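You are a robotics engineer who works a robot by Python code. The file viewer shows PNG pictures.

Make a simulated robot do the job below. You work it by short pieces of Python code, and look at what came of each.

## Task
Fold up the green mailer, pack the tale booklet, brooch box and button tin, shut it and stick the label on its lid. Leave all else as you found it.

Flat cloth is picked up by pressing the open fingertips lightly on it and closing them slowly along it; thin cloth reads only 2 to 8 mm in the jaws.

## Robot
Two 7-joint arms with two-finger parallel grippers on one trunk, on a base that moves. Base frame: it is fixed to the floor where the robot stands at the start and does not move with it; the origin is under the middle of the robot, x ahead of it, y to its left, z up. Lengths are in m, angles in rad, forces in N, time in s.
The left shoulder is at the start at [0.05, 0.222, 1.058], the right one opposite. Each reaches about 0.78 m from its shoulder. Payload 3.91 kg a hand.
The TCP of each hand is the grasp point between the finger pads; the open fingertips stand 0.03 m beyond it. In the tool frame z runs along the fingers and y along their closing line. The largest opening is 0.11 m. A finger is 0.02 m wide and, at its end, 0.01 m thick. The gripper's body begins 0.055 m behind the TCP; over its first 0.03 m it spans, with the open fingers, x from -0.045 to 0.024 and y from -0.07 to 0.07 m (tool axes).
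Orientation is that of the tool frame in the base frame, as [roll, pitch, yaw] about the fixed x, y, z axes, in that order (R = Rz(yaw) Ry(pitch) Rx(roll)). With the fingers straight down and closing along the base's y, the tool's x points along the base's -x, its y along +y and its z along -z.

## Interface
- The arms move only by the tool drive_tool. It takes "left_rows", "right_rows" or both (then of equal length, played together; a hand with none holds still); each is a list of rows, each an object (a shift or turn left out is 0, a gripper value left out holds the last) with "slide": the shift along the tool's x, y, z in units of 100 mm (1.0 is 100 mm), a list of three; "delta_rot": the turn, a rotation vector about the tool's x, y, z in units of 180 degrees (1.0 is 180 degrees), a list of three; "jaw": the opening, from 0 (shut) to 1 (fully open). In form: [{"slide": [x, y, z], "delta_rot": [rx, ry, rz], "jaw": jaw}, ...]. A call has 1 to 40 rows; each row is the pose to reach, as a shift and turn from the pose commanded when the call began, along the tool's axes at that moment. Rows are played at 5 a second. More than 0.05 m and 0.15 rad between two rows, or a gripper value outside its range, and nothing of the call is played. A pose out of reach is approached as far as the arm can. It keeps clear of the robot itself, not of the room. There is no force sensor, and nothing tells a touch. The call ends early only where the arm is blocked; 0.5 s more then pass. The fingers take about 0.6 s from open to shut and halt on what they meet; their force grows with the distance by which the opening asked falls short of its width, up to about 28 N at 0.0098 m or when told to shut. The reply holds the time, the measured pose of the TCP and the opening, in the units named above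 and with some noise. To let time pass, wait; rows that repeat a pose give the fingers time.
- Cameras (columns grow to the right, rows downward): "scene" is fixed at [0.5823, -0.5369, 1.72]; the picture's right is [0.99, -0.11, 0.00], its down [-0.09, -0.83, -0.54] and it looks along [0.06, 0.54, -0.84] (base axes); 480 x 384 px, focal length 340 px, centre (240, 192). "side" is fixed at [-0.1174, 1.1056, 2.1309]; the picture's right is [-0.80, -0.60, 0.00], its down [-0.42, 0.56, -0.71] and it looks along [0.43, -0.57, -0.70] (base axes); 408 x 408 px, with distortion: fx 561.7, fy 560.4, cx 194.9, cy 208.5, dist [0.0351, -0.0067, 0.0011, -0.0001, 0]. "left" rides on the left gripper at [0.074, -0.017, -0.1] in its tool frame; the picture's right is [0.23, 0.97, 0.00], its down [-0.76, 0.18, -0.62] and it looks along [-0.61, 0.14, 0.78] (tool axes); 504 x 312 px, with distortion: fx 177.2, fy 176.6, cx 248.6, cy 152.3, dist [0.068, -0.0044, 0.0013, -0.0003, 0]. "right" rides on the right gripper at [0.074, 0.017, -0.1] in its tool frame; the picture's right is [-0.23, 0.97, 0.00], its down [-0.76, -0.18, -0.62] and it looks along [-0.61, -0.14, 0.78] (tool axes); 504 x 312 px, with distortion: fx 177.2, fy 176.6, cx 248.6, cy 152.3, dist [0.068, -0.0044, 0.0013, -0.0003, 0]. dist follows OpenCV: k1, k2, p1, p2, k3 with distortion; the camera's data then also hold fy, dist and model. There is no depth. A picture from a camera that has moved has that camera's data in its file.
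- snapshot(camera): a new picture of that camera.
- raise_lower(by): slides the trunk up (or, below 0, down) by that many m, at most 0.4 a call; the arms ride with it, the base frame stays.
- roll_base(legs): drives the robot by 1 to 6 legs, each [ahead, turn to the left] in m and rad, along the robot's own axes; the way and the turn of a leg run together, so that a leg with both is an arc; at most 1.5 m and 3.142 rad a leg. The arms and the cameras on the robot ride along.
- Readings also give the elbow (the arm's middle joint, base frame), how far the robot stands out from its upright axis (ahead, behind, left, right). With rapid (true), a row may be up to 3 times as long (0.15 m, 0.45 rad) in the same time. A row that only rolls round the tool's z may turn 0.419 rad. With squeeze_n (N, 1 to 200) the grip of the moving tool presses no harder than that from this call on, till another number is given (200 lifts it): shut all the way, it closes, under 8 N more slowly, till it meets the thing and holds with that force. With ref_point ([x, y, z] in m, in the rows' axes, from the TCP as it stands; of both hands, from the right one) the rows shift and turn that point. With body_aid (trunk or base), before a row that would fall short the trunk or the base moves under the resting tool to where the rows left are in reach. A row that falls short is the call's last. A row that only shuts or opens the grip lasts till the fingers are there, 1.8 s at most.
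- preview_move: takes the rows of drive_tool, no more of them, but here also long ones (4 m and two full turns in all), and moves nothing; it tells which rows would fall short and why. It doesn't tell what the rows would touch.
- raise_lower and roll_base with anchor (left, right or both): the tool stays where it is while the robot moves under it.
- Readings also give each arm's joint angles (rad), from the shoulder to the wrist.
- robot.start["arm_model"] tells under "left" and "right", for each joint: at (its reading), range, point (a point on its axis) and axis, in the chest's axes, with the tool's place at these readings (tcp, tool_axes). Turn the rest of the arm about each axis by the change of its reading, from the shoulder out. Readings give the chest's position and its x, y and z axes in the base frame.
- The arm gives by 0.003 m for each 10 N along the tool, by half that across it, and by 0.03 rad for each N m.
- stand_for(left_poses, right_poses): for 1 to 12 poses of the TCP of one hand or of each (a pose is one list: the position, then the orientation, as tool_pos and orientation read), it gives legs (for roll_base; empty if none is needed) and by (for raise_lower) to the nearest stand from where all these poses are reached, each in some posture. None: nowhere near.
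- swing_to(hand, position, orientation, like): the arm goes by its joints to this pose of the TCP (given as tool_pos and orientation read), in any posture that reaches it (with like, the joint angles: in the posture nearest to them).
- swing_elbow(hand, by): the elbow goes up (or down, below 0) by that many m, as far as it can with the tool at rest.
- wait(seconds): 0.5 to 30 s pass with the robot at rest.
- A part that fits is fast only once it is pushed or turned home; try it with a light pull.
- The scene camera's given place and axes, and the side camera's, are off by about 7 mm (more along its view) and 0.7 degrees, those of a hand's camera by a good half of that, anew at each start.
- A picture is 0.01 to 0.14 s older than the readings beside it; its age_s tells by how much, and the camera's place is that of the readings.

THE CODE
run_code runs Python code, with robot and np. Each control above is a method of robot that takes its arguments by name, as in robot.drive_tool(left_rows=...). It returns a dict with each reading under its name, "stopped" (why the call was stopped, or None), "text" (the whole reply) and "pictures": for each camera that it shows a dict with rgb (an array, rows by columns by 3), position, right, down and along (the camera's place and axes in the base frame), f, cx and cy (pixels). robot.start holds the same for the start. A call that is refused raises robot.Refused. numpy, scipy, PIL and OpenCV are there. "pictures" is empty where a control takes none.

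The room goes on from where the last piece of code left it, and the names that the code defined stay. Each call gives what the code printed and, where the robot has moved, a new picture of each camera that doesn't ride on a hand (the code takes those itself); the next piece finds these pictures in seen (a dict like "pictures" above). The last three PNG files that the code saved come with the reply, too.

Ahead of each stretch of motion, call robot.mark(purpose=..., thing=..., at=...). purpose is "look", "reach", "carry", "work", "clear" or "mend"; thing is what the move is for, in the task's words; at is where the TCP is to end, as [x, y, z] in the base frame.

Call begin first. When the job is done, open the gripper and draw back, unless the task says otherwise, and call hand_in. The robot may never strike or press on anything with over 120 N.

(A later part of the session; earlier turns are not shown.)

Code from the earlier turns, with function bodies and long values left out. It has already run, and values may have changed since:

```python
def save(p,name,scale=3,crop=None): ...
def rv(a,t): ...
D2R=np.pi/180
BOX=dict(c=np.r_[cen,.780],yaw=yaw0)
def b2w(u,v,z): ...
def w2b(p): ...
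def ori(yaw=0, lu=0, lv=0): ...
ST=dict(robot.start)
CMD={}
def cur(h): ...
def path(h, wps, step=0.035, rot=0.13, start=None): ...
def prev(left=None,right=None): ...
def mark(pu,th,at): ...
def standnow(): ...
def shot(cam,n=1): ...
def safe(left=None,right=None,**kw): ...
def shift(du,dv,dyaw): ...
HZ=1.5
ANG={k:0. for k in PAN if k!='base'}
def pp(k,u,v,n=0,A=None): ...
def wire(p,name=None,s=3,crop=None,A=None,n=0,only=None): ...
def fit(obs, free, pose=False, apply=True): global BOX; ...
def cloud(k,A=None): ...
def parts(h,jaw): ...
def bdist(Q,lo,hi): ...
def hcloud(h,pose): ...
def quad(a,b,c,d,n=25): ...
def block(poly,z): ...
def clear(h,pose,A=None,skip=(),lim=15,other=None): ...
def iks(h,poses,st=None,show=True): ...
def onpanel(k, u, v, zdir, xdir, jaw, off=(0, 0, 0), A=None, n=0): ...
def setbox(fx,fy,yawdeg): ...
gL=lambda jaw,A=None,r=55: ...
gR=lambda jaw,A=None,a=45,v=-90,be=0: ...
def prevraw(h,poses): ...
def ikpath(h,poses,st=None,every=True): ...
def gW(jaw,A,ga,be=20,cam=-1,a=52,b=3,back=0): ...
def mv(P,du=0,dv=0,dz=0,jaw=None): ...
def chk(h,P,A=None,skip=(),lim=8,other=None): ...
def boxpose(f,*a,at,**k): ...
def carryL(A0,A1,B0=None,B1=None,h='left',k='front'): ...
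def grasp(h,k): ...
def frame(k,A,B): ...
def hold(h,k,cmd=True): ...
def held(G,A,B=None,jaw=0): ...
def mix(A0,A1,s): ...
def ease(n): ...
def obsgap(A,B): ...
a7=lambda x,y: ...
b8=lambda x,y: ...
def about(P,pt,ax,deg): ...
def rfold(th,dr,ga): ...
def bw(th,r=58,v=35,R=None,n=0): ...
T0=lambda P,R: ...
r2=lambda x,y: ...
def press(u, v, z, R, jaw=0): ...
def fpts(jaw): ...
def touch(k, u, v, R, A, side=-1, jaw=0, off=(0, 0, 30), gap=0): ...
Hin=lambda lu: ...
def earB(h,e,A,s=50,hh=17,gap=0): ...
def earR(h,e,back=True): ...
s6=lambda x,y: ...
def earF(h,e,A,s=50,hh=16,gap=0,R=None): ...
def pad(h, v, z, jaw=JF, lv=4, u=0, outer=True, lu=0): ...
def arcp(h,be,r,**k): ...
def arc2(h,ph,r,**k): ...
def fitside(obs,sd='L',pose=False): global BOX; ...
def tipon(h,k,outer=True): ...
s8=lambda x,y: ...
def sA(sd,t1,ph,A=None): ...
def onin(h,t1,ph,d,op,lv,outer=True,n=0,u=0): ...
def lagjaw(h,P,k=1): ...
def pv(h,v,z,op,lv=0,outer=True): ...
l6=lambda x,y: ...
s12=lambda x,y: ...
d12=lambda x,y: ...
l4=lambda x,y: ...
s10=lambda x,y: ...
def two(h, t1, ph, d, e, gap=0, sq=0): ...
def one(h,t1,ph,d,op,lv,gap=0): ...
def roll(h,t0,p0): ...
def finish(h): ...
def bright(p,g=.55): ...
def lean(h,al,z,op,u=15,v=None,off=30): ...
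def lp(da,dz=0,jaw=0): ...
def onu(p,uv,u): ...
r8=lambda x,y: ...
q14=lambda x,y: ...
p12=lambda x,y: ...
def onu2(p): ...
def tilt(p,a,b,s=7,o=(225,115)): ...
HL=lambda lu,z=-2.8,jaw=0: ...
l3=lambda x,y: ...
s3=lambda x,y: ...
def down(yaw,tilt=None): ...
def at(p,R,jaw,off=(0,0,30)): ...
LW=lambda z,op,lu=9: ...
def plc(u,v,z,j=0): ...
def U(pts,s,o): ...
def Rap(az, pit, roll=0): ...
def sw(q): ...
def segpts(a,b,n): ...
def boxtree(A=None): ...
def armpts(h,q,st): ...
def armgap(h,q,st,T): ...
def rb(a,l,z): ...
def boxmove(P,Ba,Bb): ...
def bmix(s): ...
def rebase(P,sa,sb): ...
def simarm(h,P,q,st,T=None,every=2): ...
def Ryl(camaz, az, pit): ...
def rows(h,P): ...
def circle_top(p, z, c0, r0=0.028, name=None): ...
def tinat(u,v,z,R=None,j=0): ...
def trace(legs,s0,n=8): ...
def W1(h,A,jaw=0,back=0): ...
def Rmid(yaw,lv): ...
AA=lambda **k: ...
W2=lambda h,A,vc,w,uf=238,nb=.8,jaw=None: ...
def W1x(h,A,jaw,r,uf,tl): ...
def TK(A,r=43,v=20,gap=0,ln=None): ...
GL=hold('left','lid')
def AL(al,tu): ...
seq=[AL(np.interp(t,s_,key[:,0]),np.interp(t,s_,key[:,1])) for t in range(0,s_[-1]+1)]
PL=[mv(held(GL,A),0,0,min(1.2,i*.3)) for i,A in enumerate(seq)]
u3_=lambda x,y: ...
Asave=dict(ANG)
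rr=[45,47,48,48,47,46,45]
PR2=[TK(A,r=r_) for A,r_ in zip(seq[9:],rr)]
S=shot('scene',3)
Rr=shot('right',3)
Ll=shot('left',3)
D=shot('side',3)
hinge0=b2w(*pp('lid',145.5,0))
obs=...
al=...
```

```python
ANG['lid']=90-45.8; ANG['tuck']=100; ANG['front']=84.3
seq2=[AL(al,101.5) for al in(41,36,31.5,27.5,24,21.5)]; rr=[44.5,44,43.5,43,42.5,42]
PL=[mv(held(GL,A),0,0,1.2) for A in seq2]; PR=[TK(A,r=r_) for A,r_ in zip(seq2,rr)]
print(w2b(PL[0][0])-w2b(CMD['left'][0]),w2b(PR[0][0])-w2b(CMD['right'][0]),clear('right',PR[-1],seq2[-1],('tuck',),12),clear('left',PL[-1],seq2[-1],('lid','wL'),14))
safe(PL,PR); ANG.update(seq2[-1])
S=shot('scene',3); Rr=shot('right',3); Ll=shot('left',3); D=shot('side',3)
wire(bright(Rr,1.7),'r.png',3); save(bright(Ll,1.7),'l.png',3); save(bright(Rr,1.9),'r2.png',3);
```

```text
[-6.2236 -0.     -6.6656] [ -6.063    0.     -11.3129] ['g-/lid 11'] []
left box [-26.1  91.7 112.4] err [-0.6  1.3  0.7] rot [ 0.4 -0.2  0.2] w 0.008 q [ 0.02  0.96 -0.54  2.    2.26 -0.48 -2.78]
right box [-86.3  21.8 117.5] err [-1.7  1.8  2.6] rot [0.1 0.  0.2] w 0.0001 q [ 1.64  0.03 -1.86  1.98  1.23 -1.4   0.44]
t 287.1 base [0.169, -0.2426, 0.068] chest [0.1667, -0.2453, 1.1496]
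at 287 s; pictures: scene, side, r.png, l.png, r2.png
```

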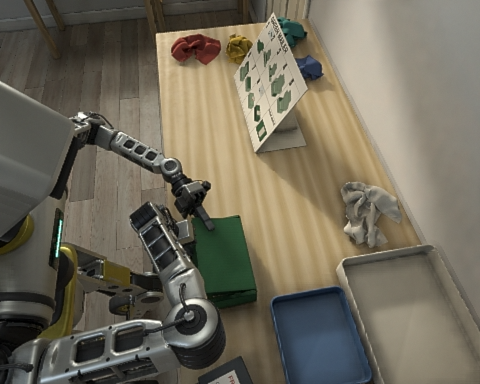

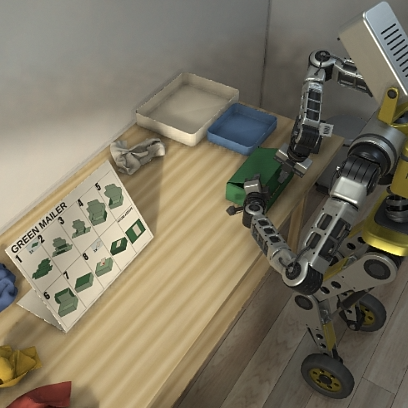

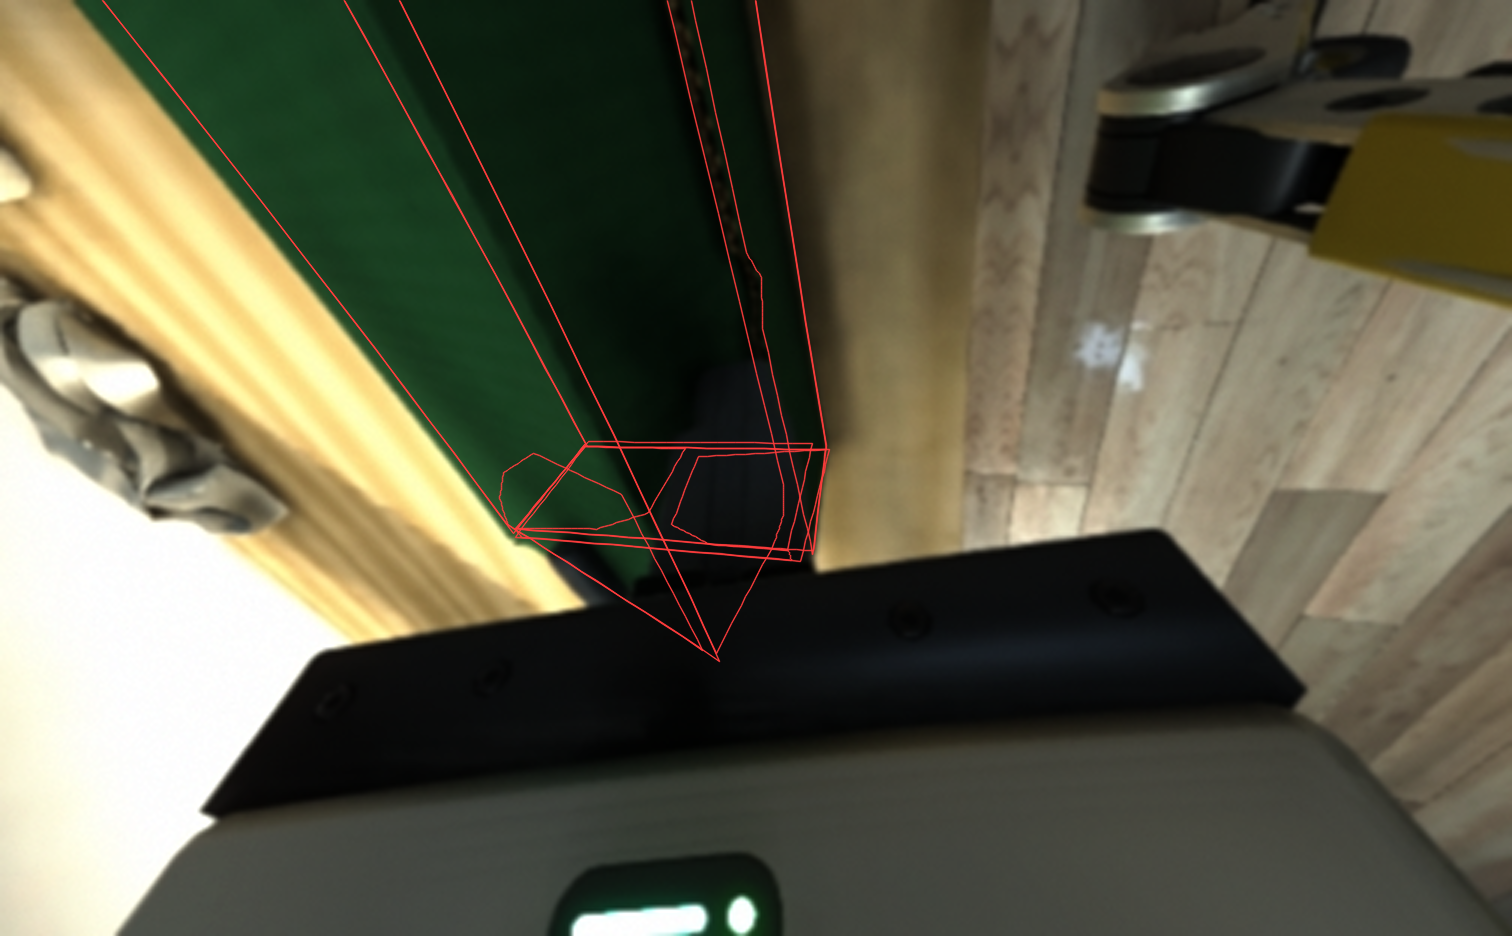

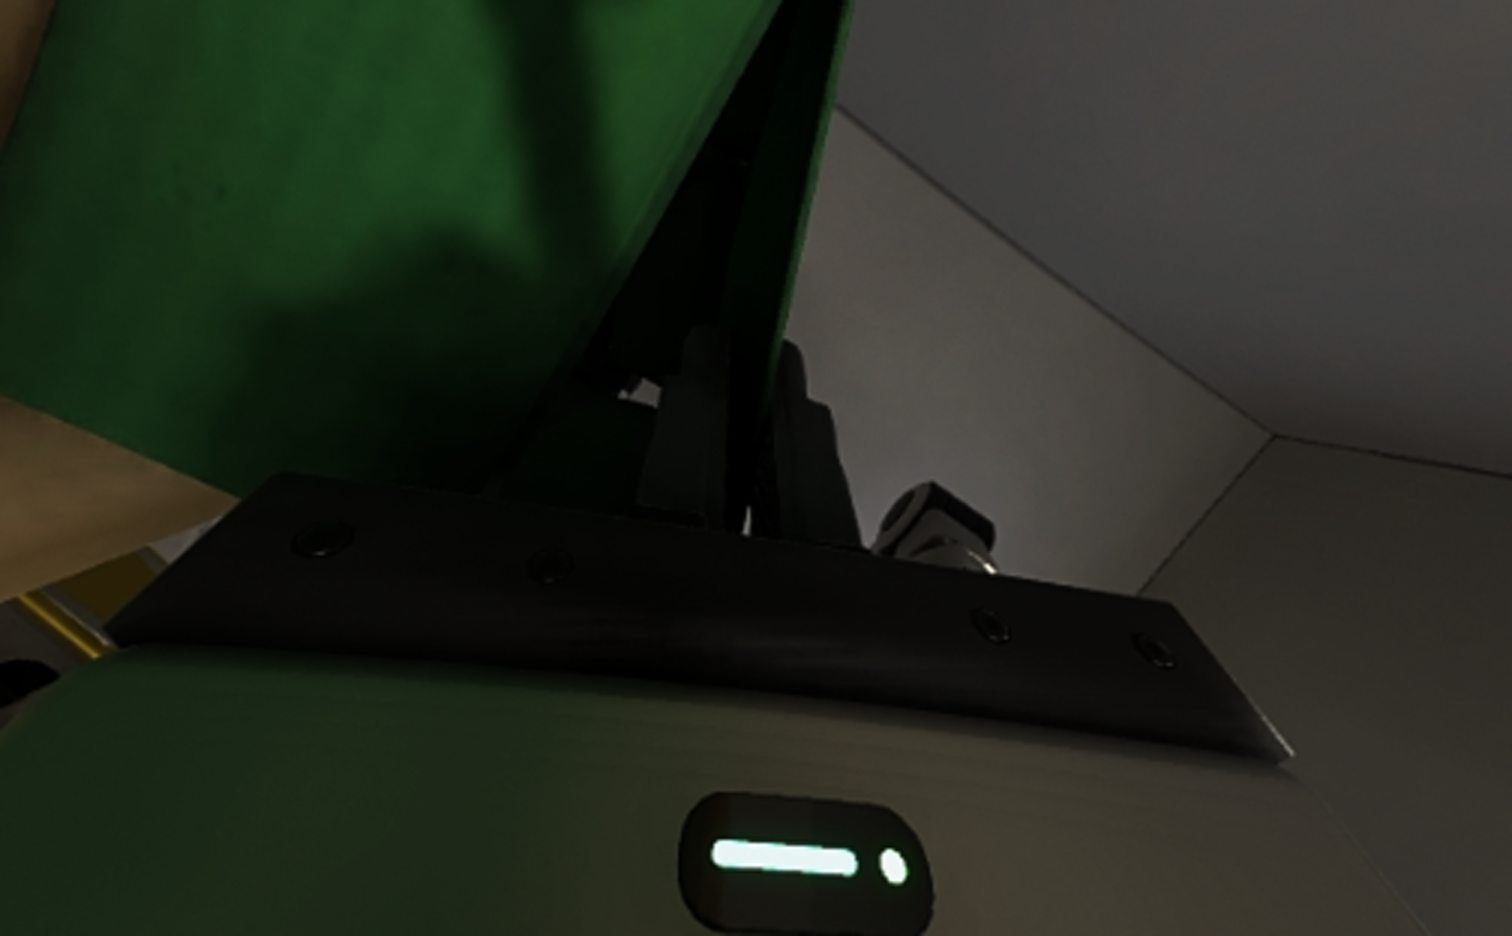

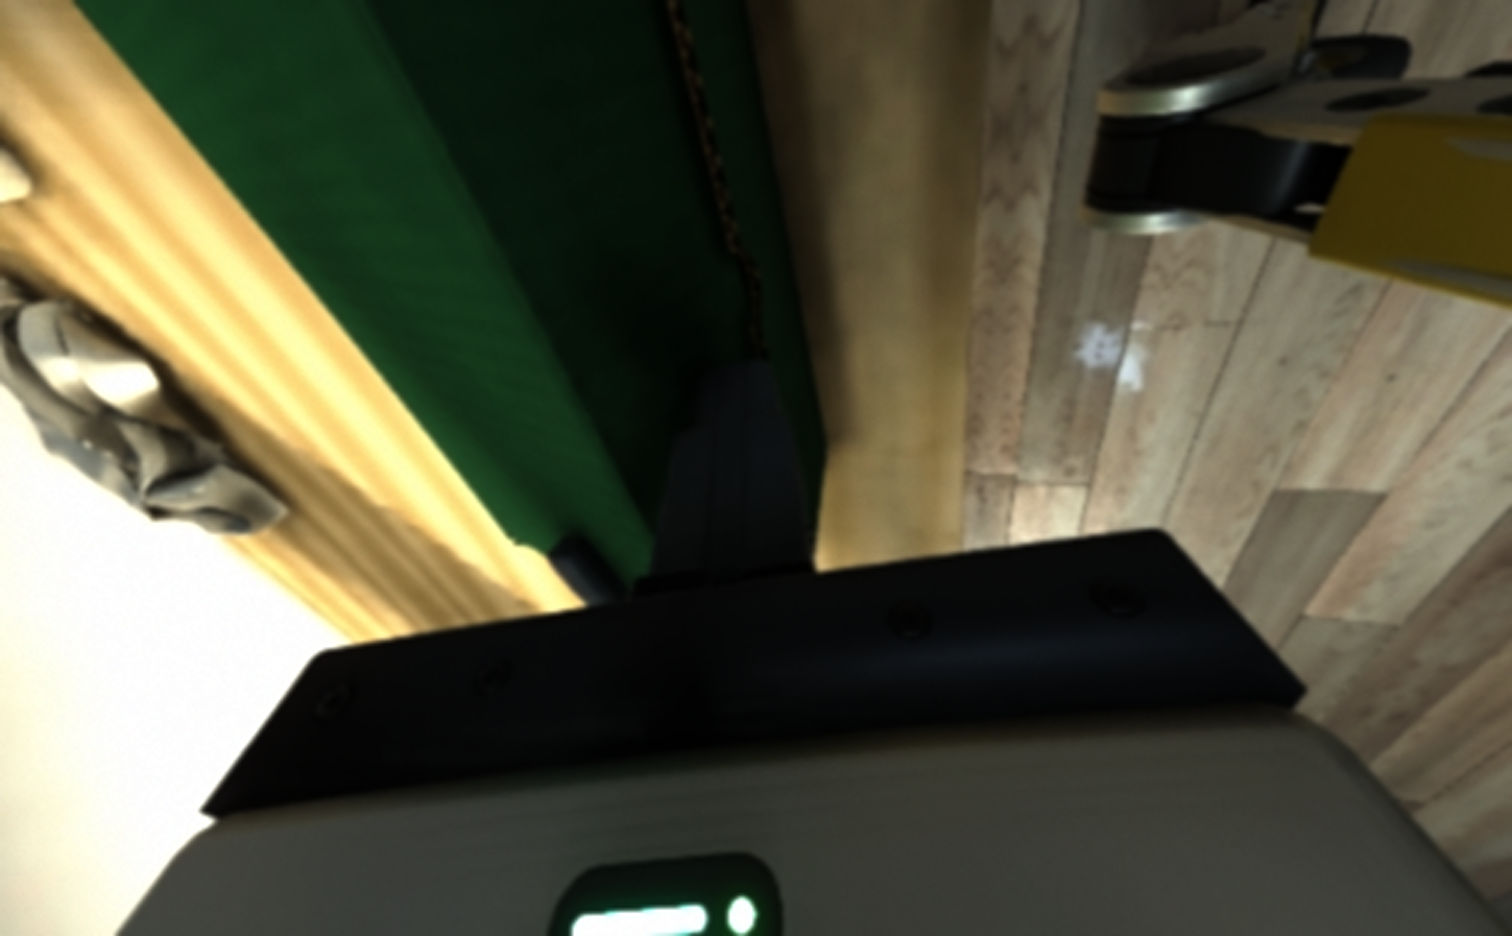

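```python
Bk=dict(BOX); Ak=dict(ANG)
save(bright(S,1.5),'s.png',9,(180,200,280,320)); save(bright(D,1.5),'d.png',12,(215,135,305,225)); wire(bright(Ll,1.9),'l.png',3);
```

```text
at 287 s; pictures: s.png, d.png, l.png
```

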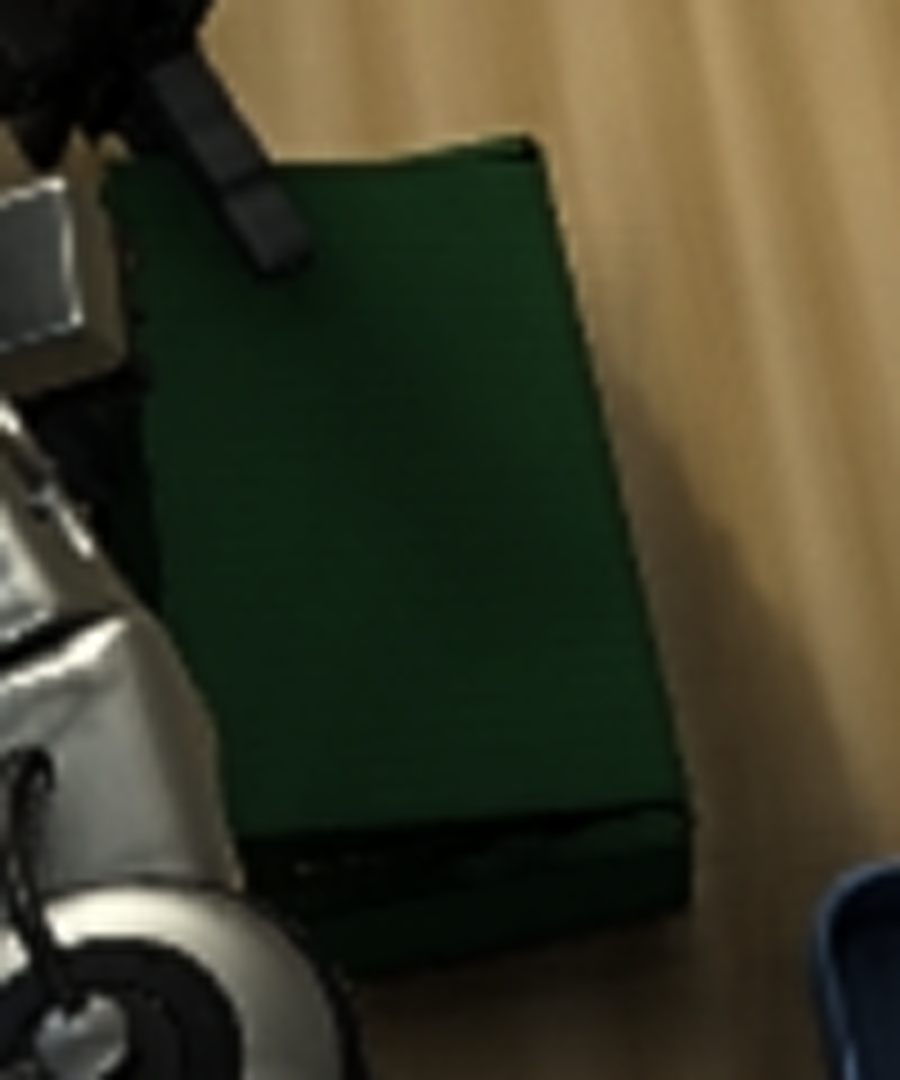

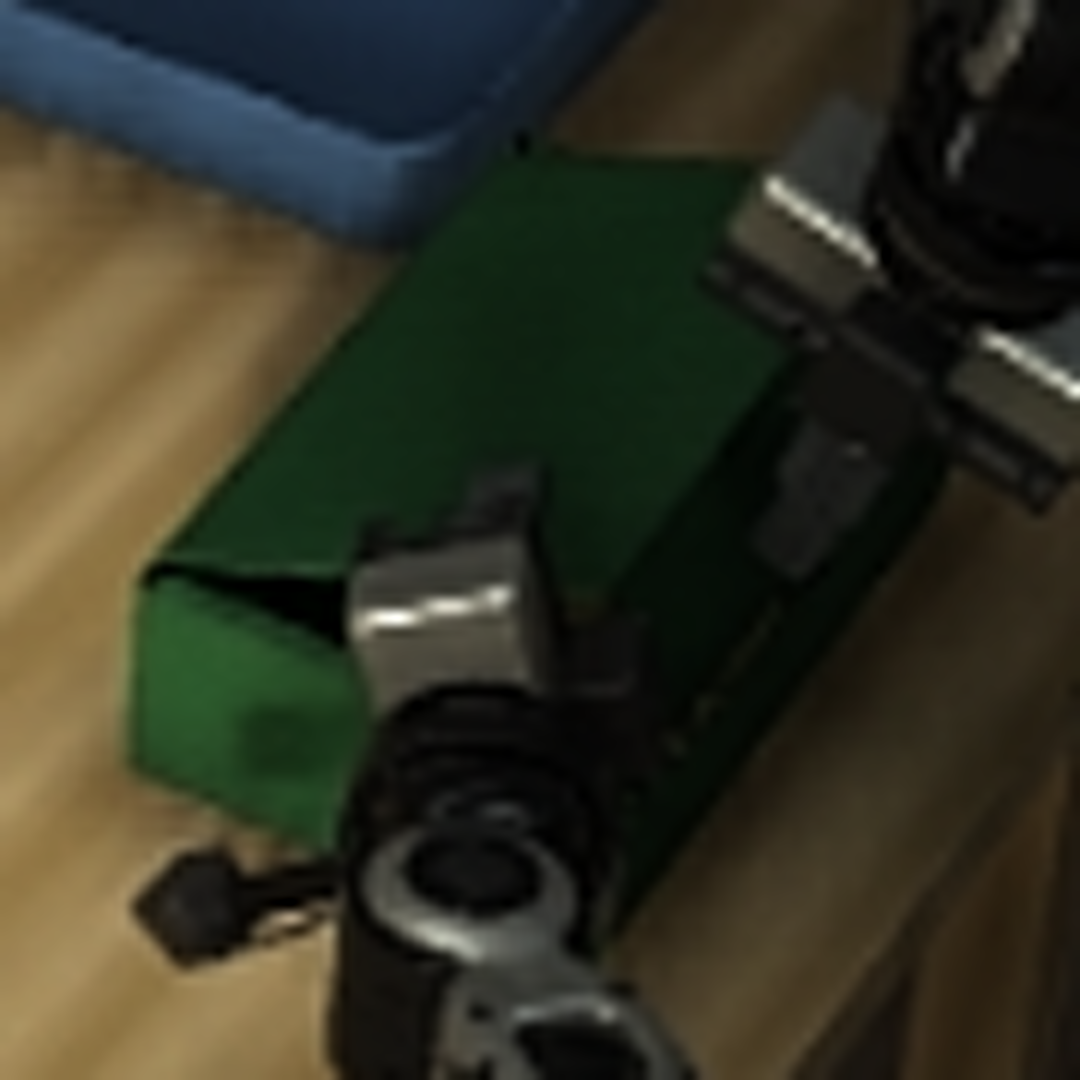

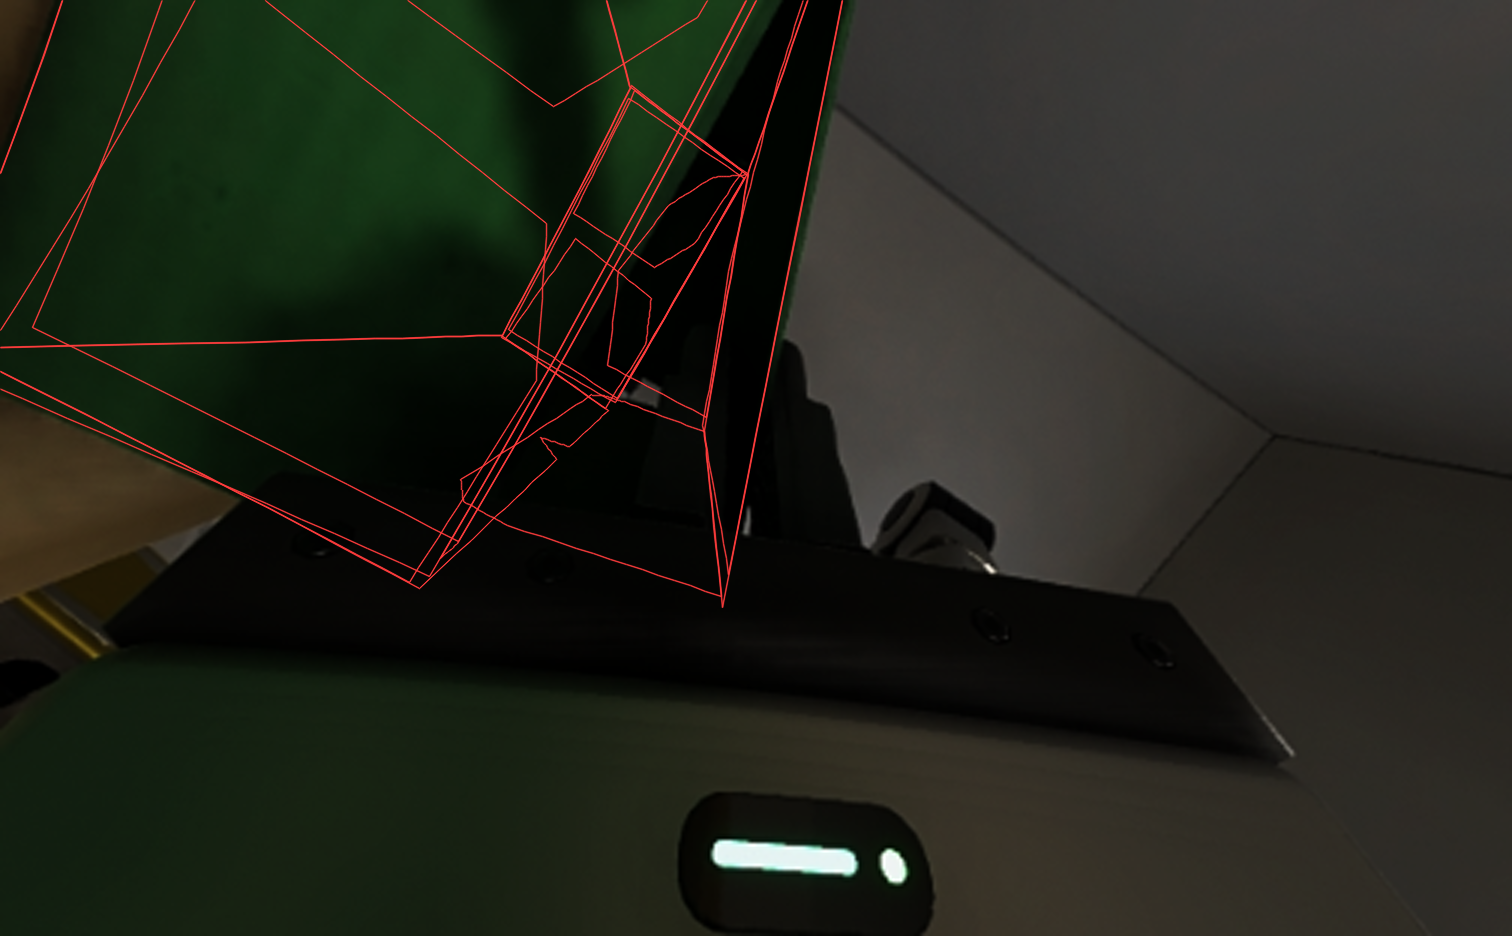

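```python
A=AL(19.2,101); safe([mv(held(GL,AL(20.3,101)),0,0,0),mv(held(GL,A),0,0,-1.3)],[TK(AL(20.3,101),r=41.5),mv(TK(A,r=41),0,0,-1)]); ANG.update(A)
S=shot('scene',5); Rr=shot('right',3); Ll=shot('left',3); D=shot('side',5)
wire(bright(Rr,1.7),'r.png',3); wire(bright(Ll,1.7),'l.png',3); wire(bright(S,1.5),'s.png',9,(180,200,280,320));
```

```text
left box [-26.6  90.5 105.1] err [ 0.3  0.1 -0.1] rot [ 0.4 -0.3 -0. ] w 0.008 q [-0.04  0.89 -0.46  1.98  2.2  -0.54 -2.8 ]
right box [-87.6  20.1 111.3] err [-1.9  0.1  2.3] rot [0.2 0.2 0.5] w 0.0001 q [ 1.62  0.02 -1.88  1.98  1.21 -1.39  0.45]
t 288.0 base [0.169, -0.2426, 0.068] chest [0.1668, -0.2452, 1.1497]
at 288 s; pictures: scene, side, r.png, l.png, s.png
```

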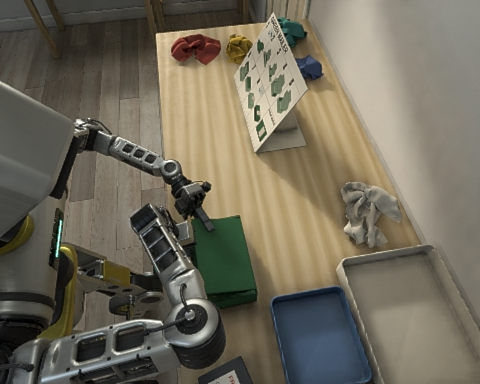

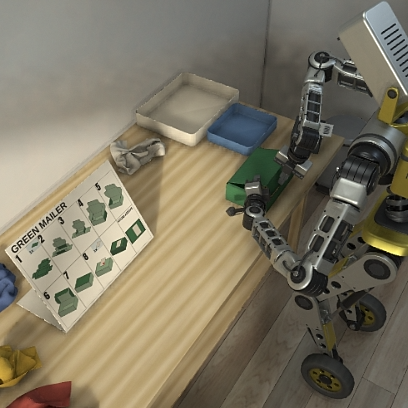

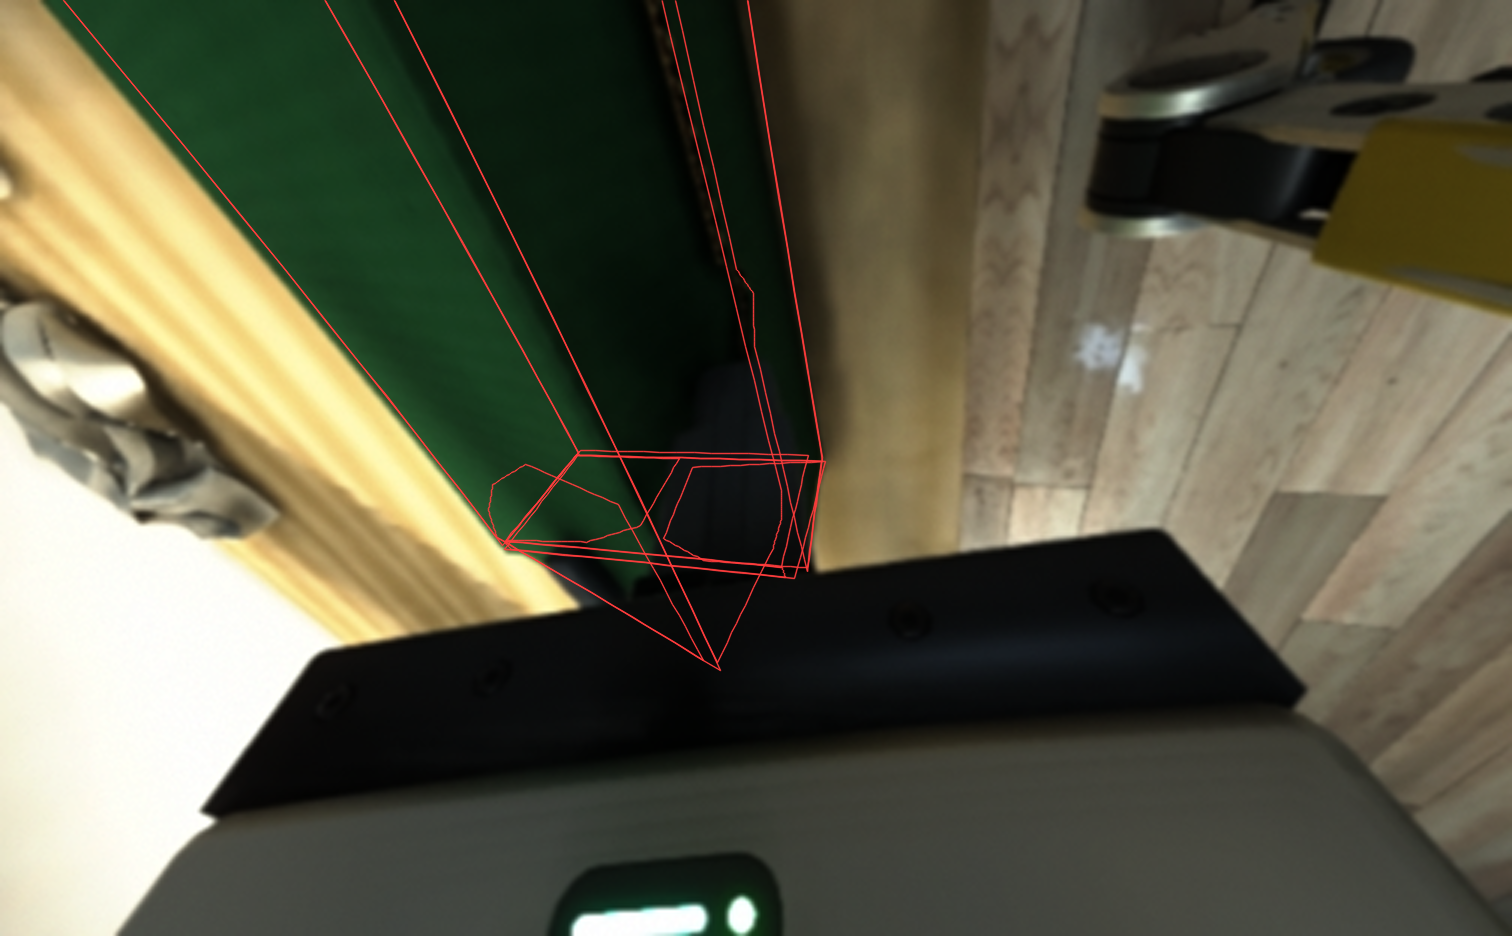

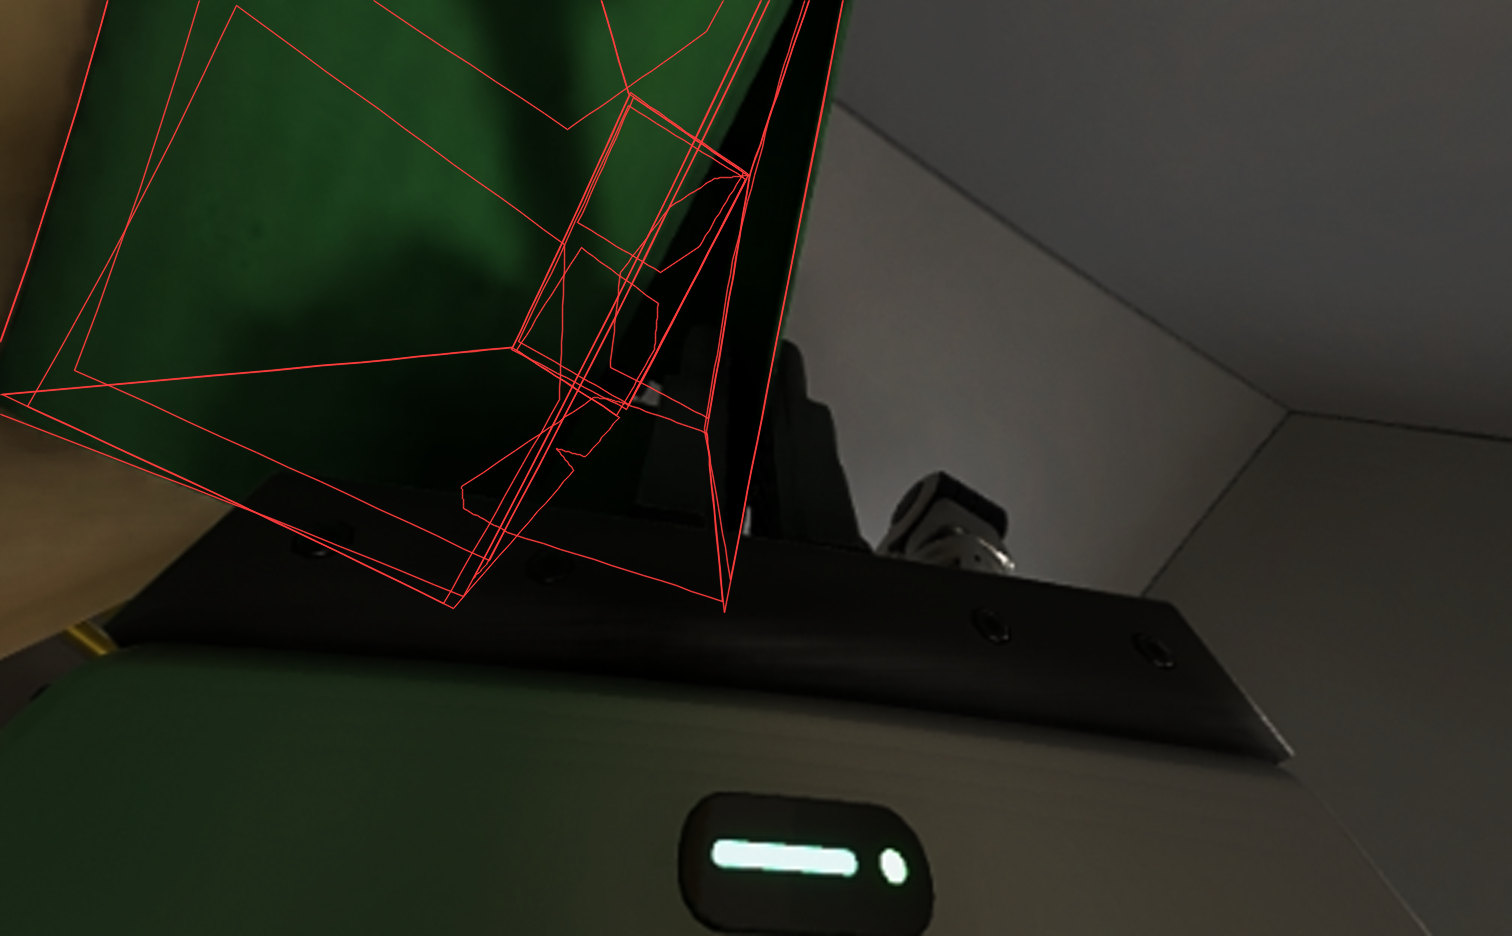

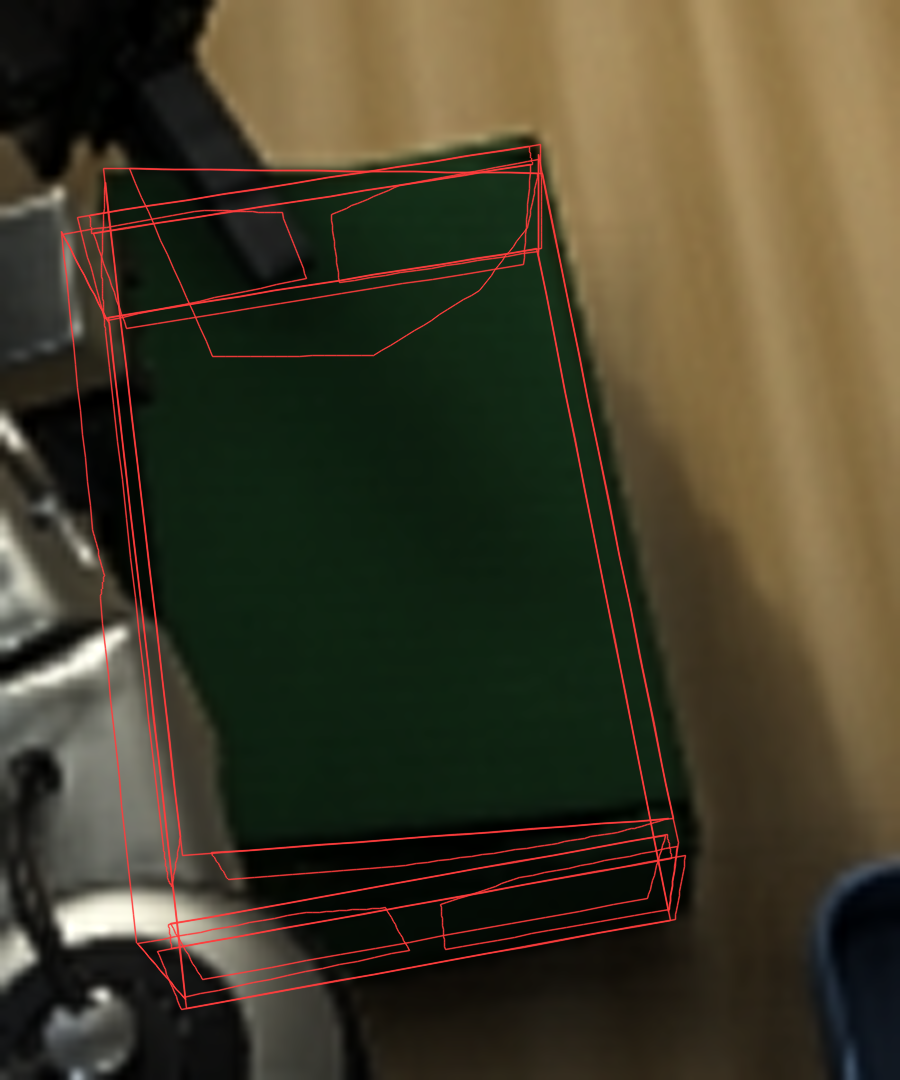

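```python
shift(2.5,3,1.2); ANG['lid']=90-19.3
def TOP(al,uf=264,v=8,gap=0,ln=0): return touch('lid',uf,v,ori(90,ln,0),AL(al,ANG['tuck']),-1,gap=gap)
c=cur('right'); e=TOP(19.3,gap=.3)
PR=path('right',[(mv(c,-5,0,1)[0],c[1],0,.006),(mv(c,-12,-3,16)[0],c[1],0,.016),(mv(c,-6,-8,54)[0],ori(90,13,0),0,.03),(mv(e,-14,0,24)[0],ori(90,4,0),0,.03),mv(e,0,0,8)+(.018,),e+(.007,)])
print(len(PR)); chk('right',PR,lim=5,other=[cur('left')]); mark('work','lid',e[0]); safe(None,PR)
S=shot('scene',5); Rr=shot('right',3); Ll=shot('left',3); D=shot('side',5)
wire(bright(Rr,1.7),'r.png',3); wire(bright(D,1.5),'d.png',12,(215,135,305,225)); wire(bright(S,1.5),'s.png',9,(180,200,280,320));
```

```text
7
right 6 ['f+/lid 2', 'f-/lid 4']
left box [-28.8  87.5 105.7] err [-1.2 -0.5  0.5] rot [ 0.4  0.  -0.3] w 0.008 q [-0.04  0.89 -0.46  1.98  2.2  -0.55 -2.8 ]
right box [-36.3   8.8 150. ] err [0.6 0.8 3.2] rot [0.1 0.1 0.2] w 0.0001 q [ 1.6   0.13 -1.7   1.69  1.59 -1.44 -0.04]
t 289.8 base [0.169, -0.2426, 0.068] chest [0.1668, -0.2453, 1.1497]
at 290 s; pictures: scene, side, r.png, d.png, s.png
```

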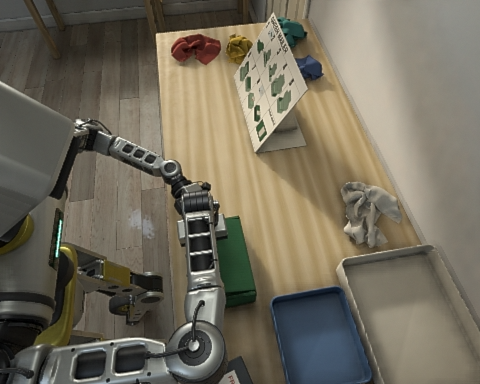

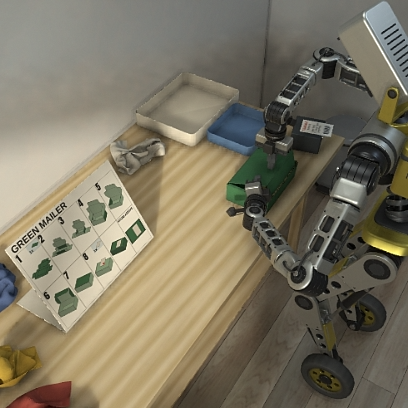

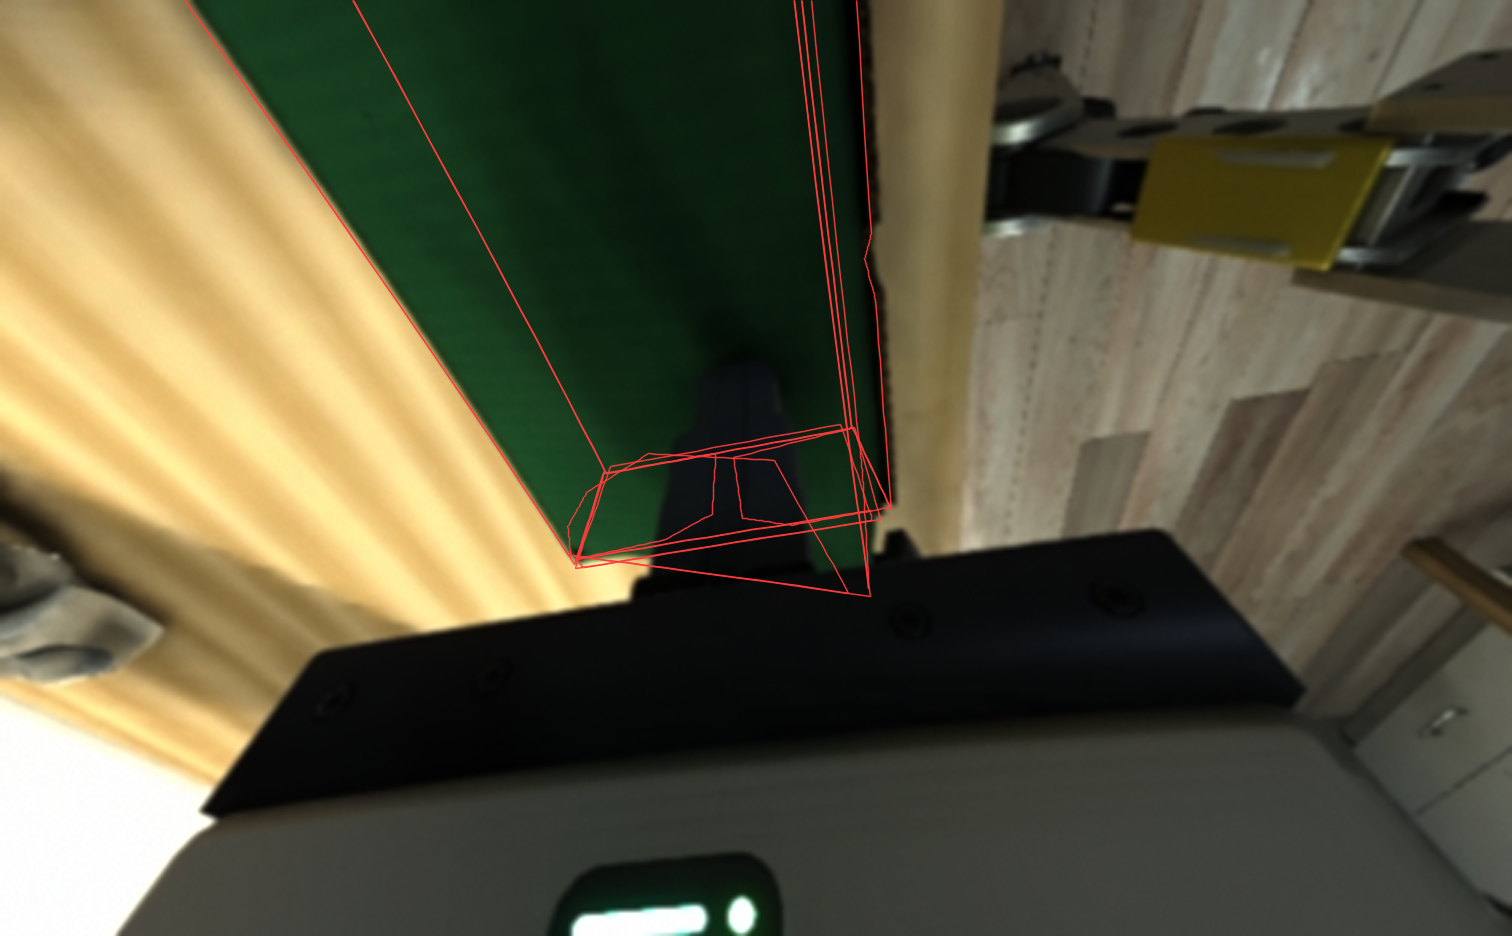

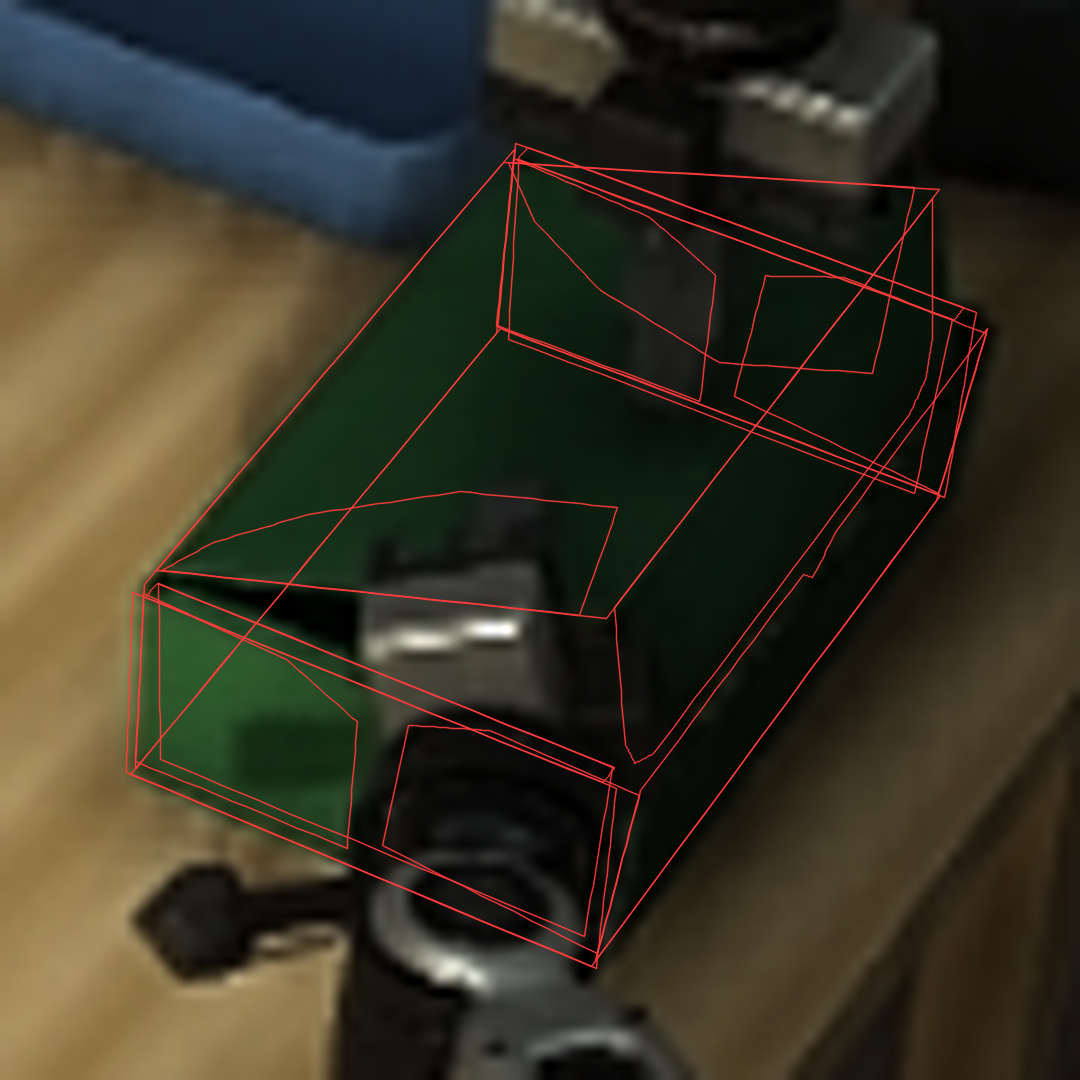

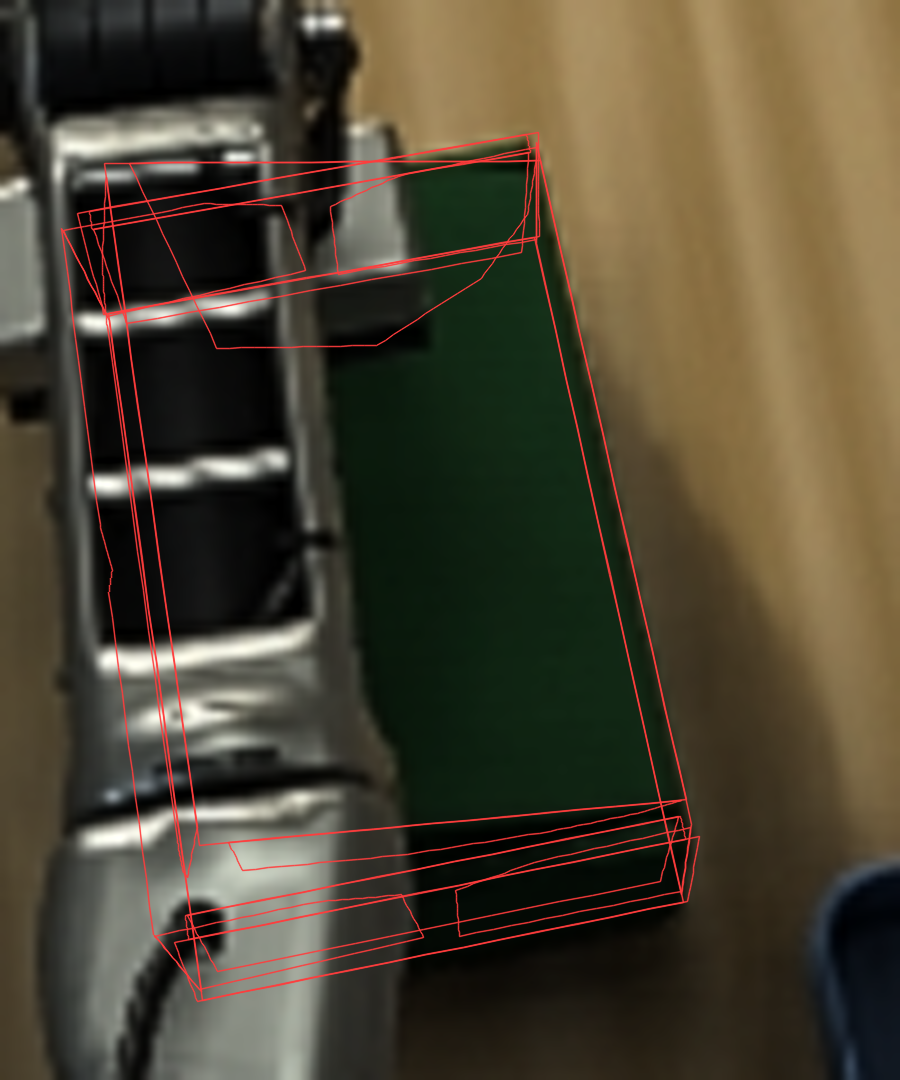

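```python
shift(-2.5,-2.5,-.8)
pc,Rc_=CMD['left']; Rl=Rc_@GL[2].T; tl=pc-Rl@GL[1]     # lid frame implied by the left hand
sy=np.sign(GL[2][2,1])   # tool y that points to the inner face
def corner(w,s): return np.array([-9.,s*sy*w/2,30])/1000
c0=GL[1]+GL[2]@corner(8,1); print(c0*1000,(GL[1]+GL[2]@corner(8,-1))*1000,HZ)
def REL(de,ps,gap=0,back=0):
    Rw=45.5; d0=8*D2R; de*=D2R; ps*=D2R
    dv=Rw*(np.cos(d0)-np.cos(de)); dn=Rw*(np.sin(de)-np.sin(d0)); w=(8+dn+gap)/np.cos(ps)
    R=rv(np.array([1.,0,0]),-ps)@GL[2]
    if R[2,2]<0: R=rv(np.array([1.,0,0]),ps)@GL[2]
    p=c0+np.array([0,dv,dn])/1000-R@corner(w,1)-R[:,2]*back/1000
    return (tl+Rl@p,Rl@R,w/110)
PL=[REL(18,8,.3),REL(28,16,.6),REL(38,24,1),REL(48,32,2),REL(48,34,5,12),REL(48,35,6,26),REL(48,35,6,42),REL(48,35,6,62)]
for x,th in zip(PL,(162,152,142,132,125,115,105,105)): print(w2b(x[0]).round(),round(x[2]*110),clear('left',x,AA(wL=th),('wL',),9,cur('right')))
q=simarm('left',PL,np.array(ST['left_joint angles']),standnow(),T=boxtree(),every=1); prev(PL,None)
```

```text
[246.6261  59.4226   7.3297] [246.6959  59.4226  -0.67  ] 1.5
[-26.  91. 106.] 16 ['f+/lid 2', 'g+/lid 6', 'g-/lid 8']
[-26.  90. 106.] 25 ['f+/lid 3', 'g-/stripL 9', 'g-/inL 9']
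[-26.  90. 107.] 34 ['f+/lid 2', 'g-/sideL 9', 'g-/stripL 7', 'g-/inL 7']
[-25.  88. 109.] 44 ['f+/lid 4', 'g-/sideL 8', 'f-/stripL 8', 'g-/stripL 8', 'f-/inL 8', 'g-/inL 9']
[-27.  95. 118.] 49 ['f-/stripL 9', 'f-/inL 9']
[-30. 104. 128.] 51 []
[-34. 116. 138.] 51 []
[-38. 131. 151.] 51 []
0 [ 0.537 -0.095  0.886] [-0.02  0.86 -0.4   2.02  1.9  -0.65 -2.55] 0.0 elb [0.2  0.2  0.95] d 0.346 arm box/card 115 293 hand card 238 xmax 0.588 zmin 0.830
1 [ 0.537 -0.095  0.886] [ 0.07  0.91 -0.45  2.05  1.74 -0.69 -2.38] 0.0 elb [0.22 0.21 0.96] d 0.338 arm box/card 115 299 hand card 240 xmax 0.594 zmin 0.840
2 [ 0.537 -0.096  0.887] [ 0.18  0.95 -0.53  2.08  1.59 -0.76 -2.24] 0.0 elb [0.23 0.22 0.97] d 0.330 arm box/card 115 306 hand card 246 xmax 0.600 zmin 0.848
3 [ 0.538 -0.097  0.889] [ 0.29  0.96 -0.6   2.11  1.47 -0.87 -2.13] 0.0 elb [0.25 0.22 0.98] d 0.324 arm box/card 116 316 hand card 253 xmax 0.606 zmin 0.844
4 [ 0.535 -0.091  0.898] [ 0.32  0.99 -0.59  2.13  1.47 -0.9  -2.1 ] 0.0 elb [0.26 0.23 0.99] d 0.318 arm box/card 127 321 hand card 257 xmax 0.605 zmin 0.852
5 [ 0.532 -0.082  0.908] [ 0.32  1.03 -0.57  2.16  1.51 -0.92 -2.1 ] 0.0 elb [0.25 0.23 1.  ] d 0.312 arm box/card 141 325 hand card 259 xmax 0.602 zmin 0.861
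6 [ 0.528 -0.071  0.918] [ 0.31  1.08 -0.53  2.18  1.57 -0.91 -2.12] 0.0 elb [0.25 0.24 1.01] d 0.308 arm box/card 157 328 hand card 259 xmax 0.597 zmin 0.871
7 [ 0.522 -0.056  0.931] [ 0.27  1.15 -0.47  2.19  1.65 -0.91 -2.16] 0.0 elb [0.24 0.25 1.03] d 0.303 arm box/card 177 332 hand card 259 xmax 0.592 zmin 0.884
every row is in reach
at 290 s; pictures: scene, side
```

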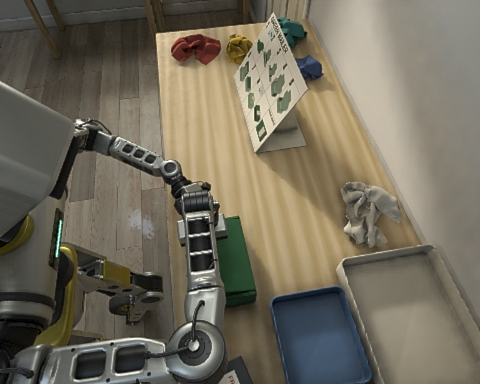

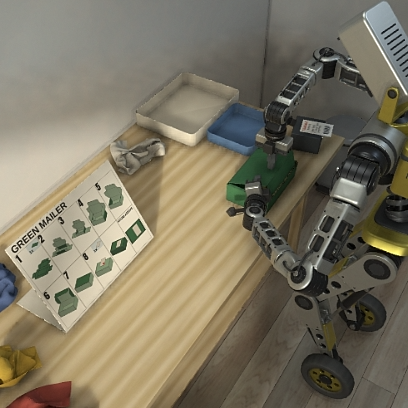

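```python
PLr=lagjaw('left',PL); e=mv(cur('right'),0,0,-2.5)
mark('clear','lid wing',PL[-1][0]); safe(PLr,[e]*len(PLr)); ANG['wL']=105
S=shot('scene',4); Rr=shot('right',3); Ll=shot('left',3); D=shot('side',4)
wire(bright(Rr,1.7),'r.png',3); save(bright(Ll,2),'l.png',3); wire(bright(S,1.5),'s.png',9,(180,200,280,320));
```

```text
left box [-42.1 130.6 151.1] err [-3.9 -0.3  0.3] rot [-0.  -0.  -0.1] w 0.0504 q [ 0.5   1.28 -0.77  2.21  1.73 -0.76 -2.17]
right box [-34.    9.5 145.5] err [ 0.5 -0.5  1.2] rot [0.1 0.2 0.2] w 0.0001 q [ 1.6   0.13 -1.71  1.69  1.58 -1.43 -0.04]
t 292.0 base [0.169, -0.2426, 0.068] chest [0.1668, -0.2453, 1.1498]
at 292 s; pictures: scene, side, r.png, l.png, s.png
```

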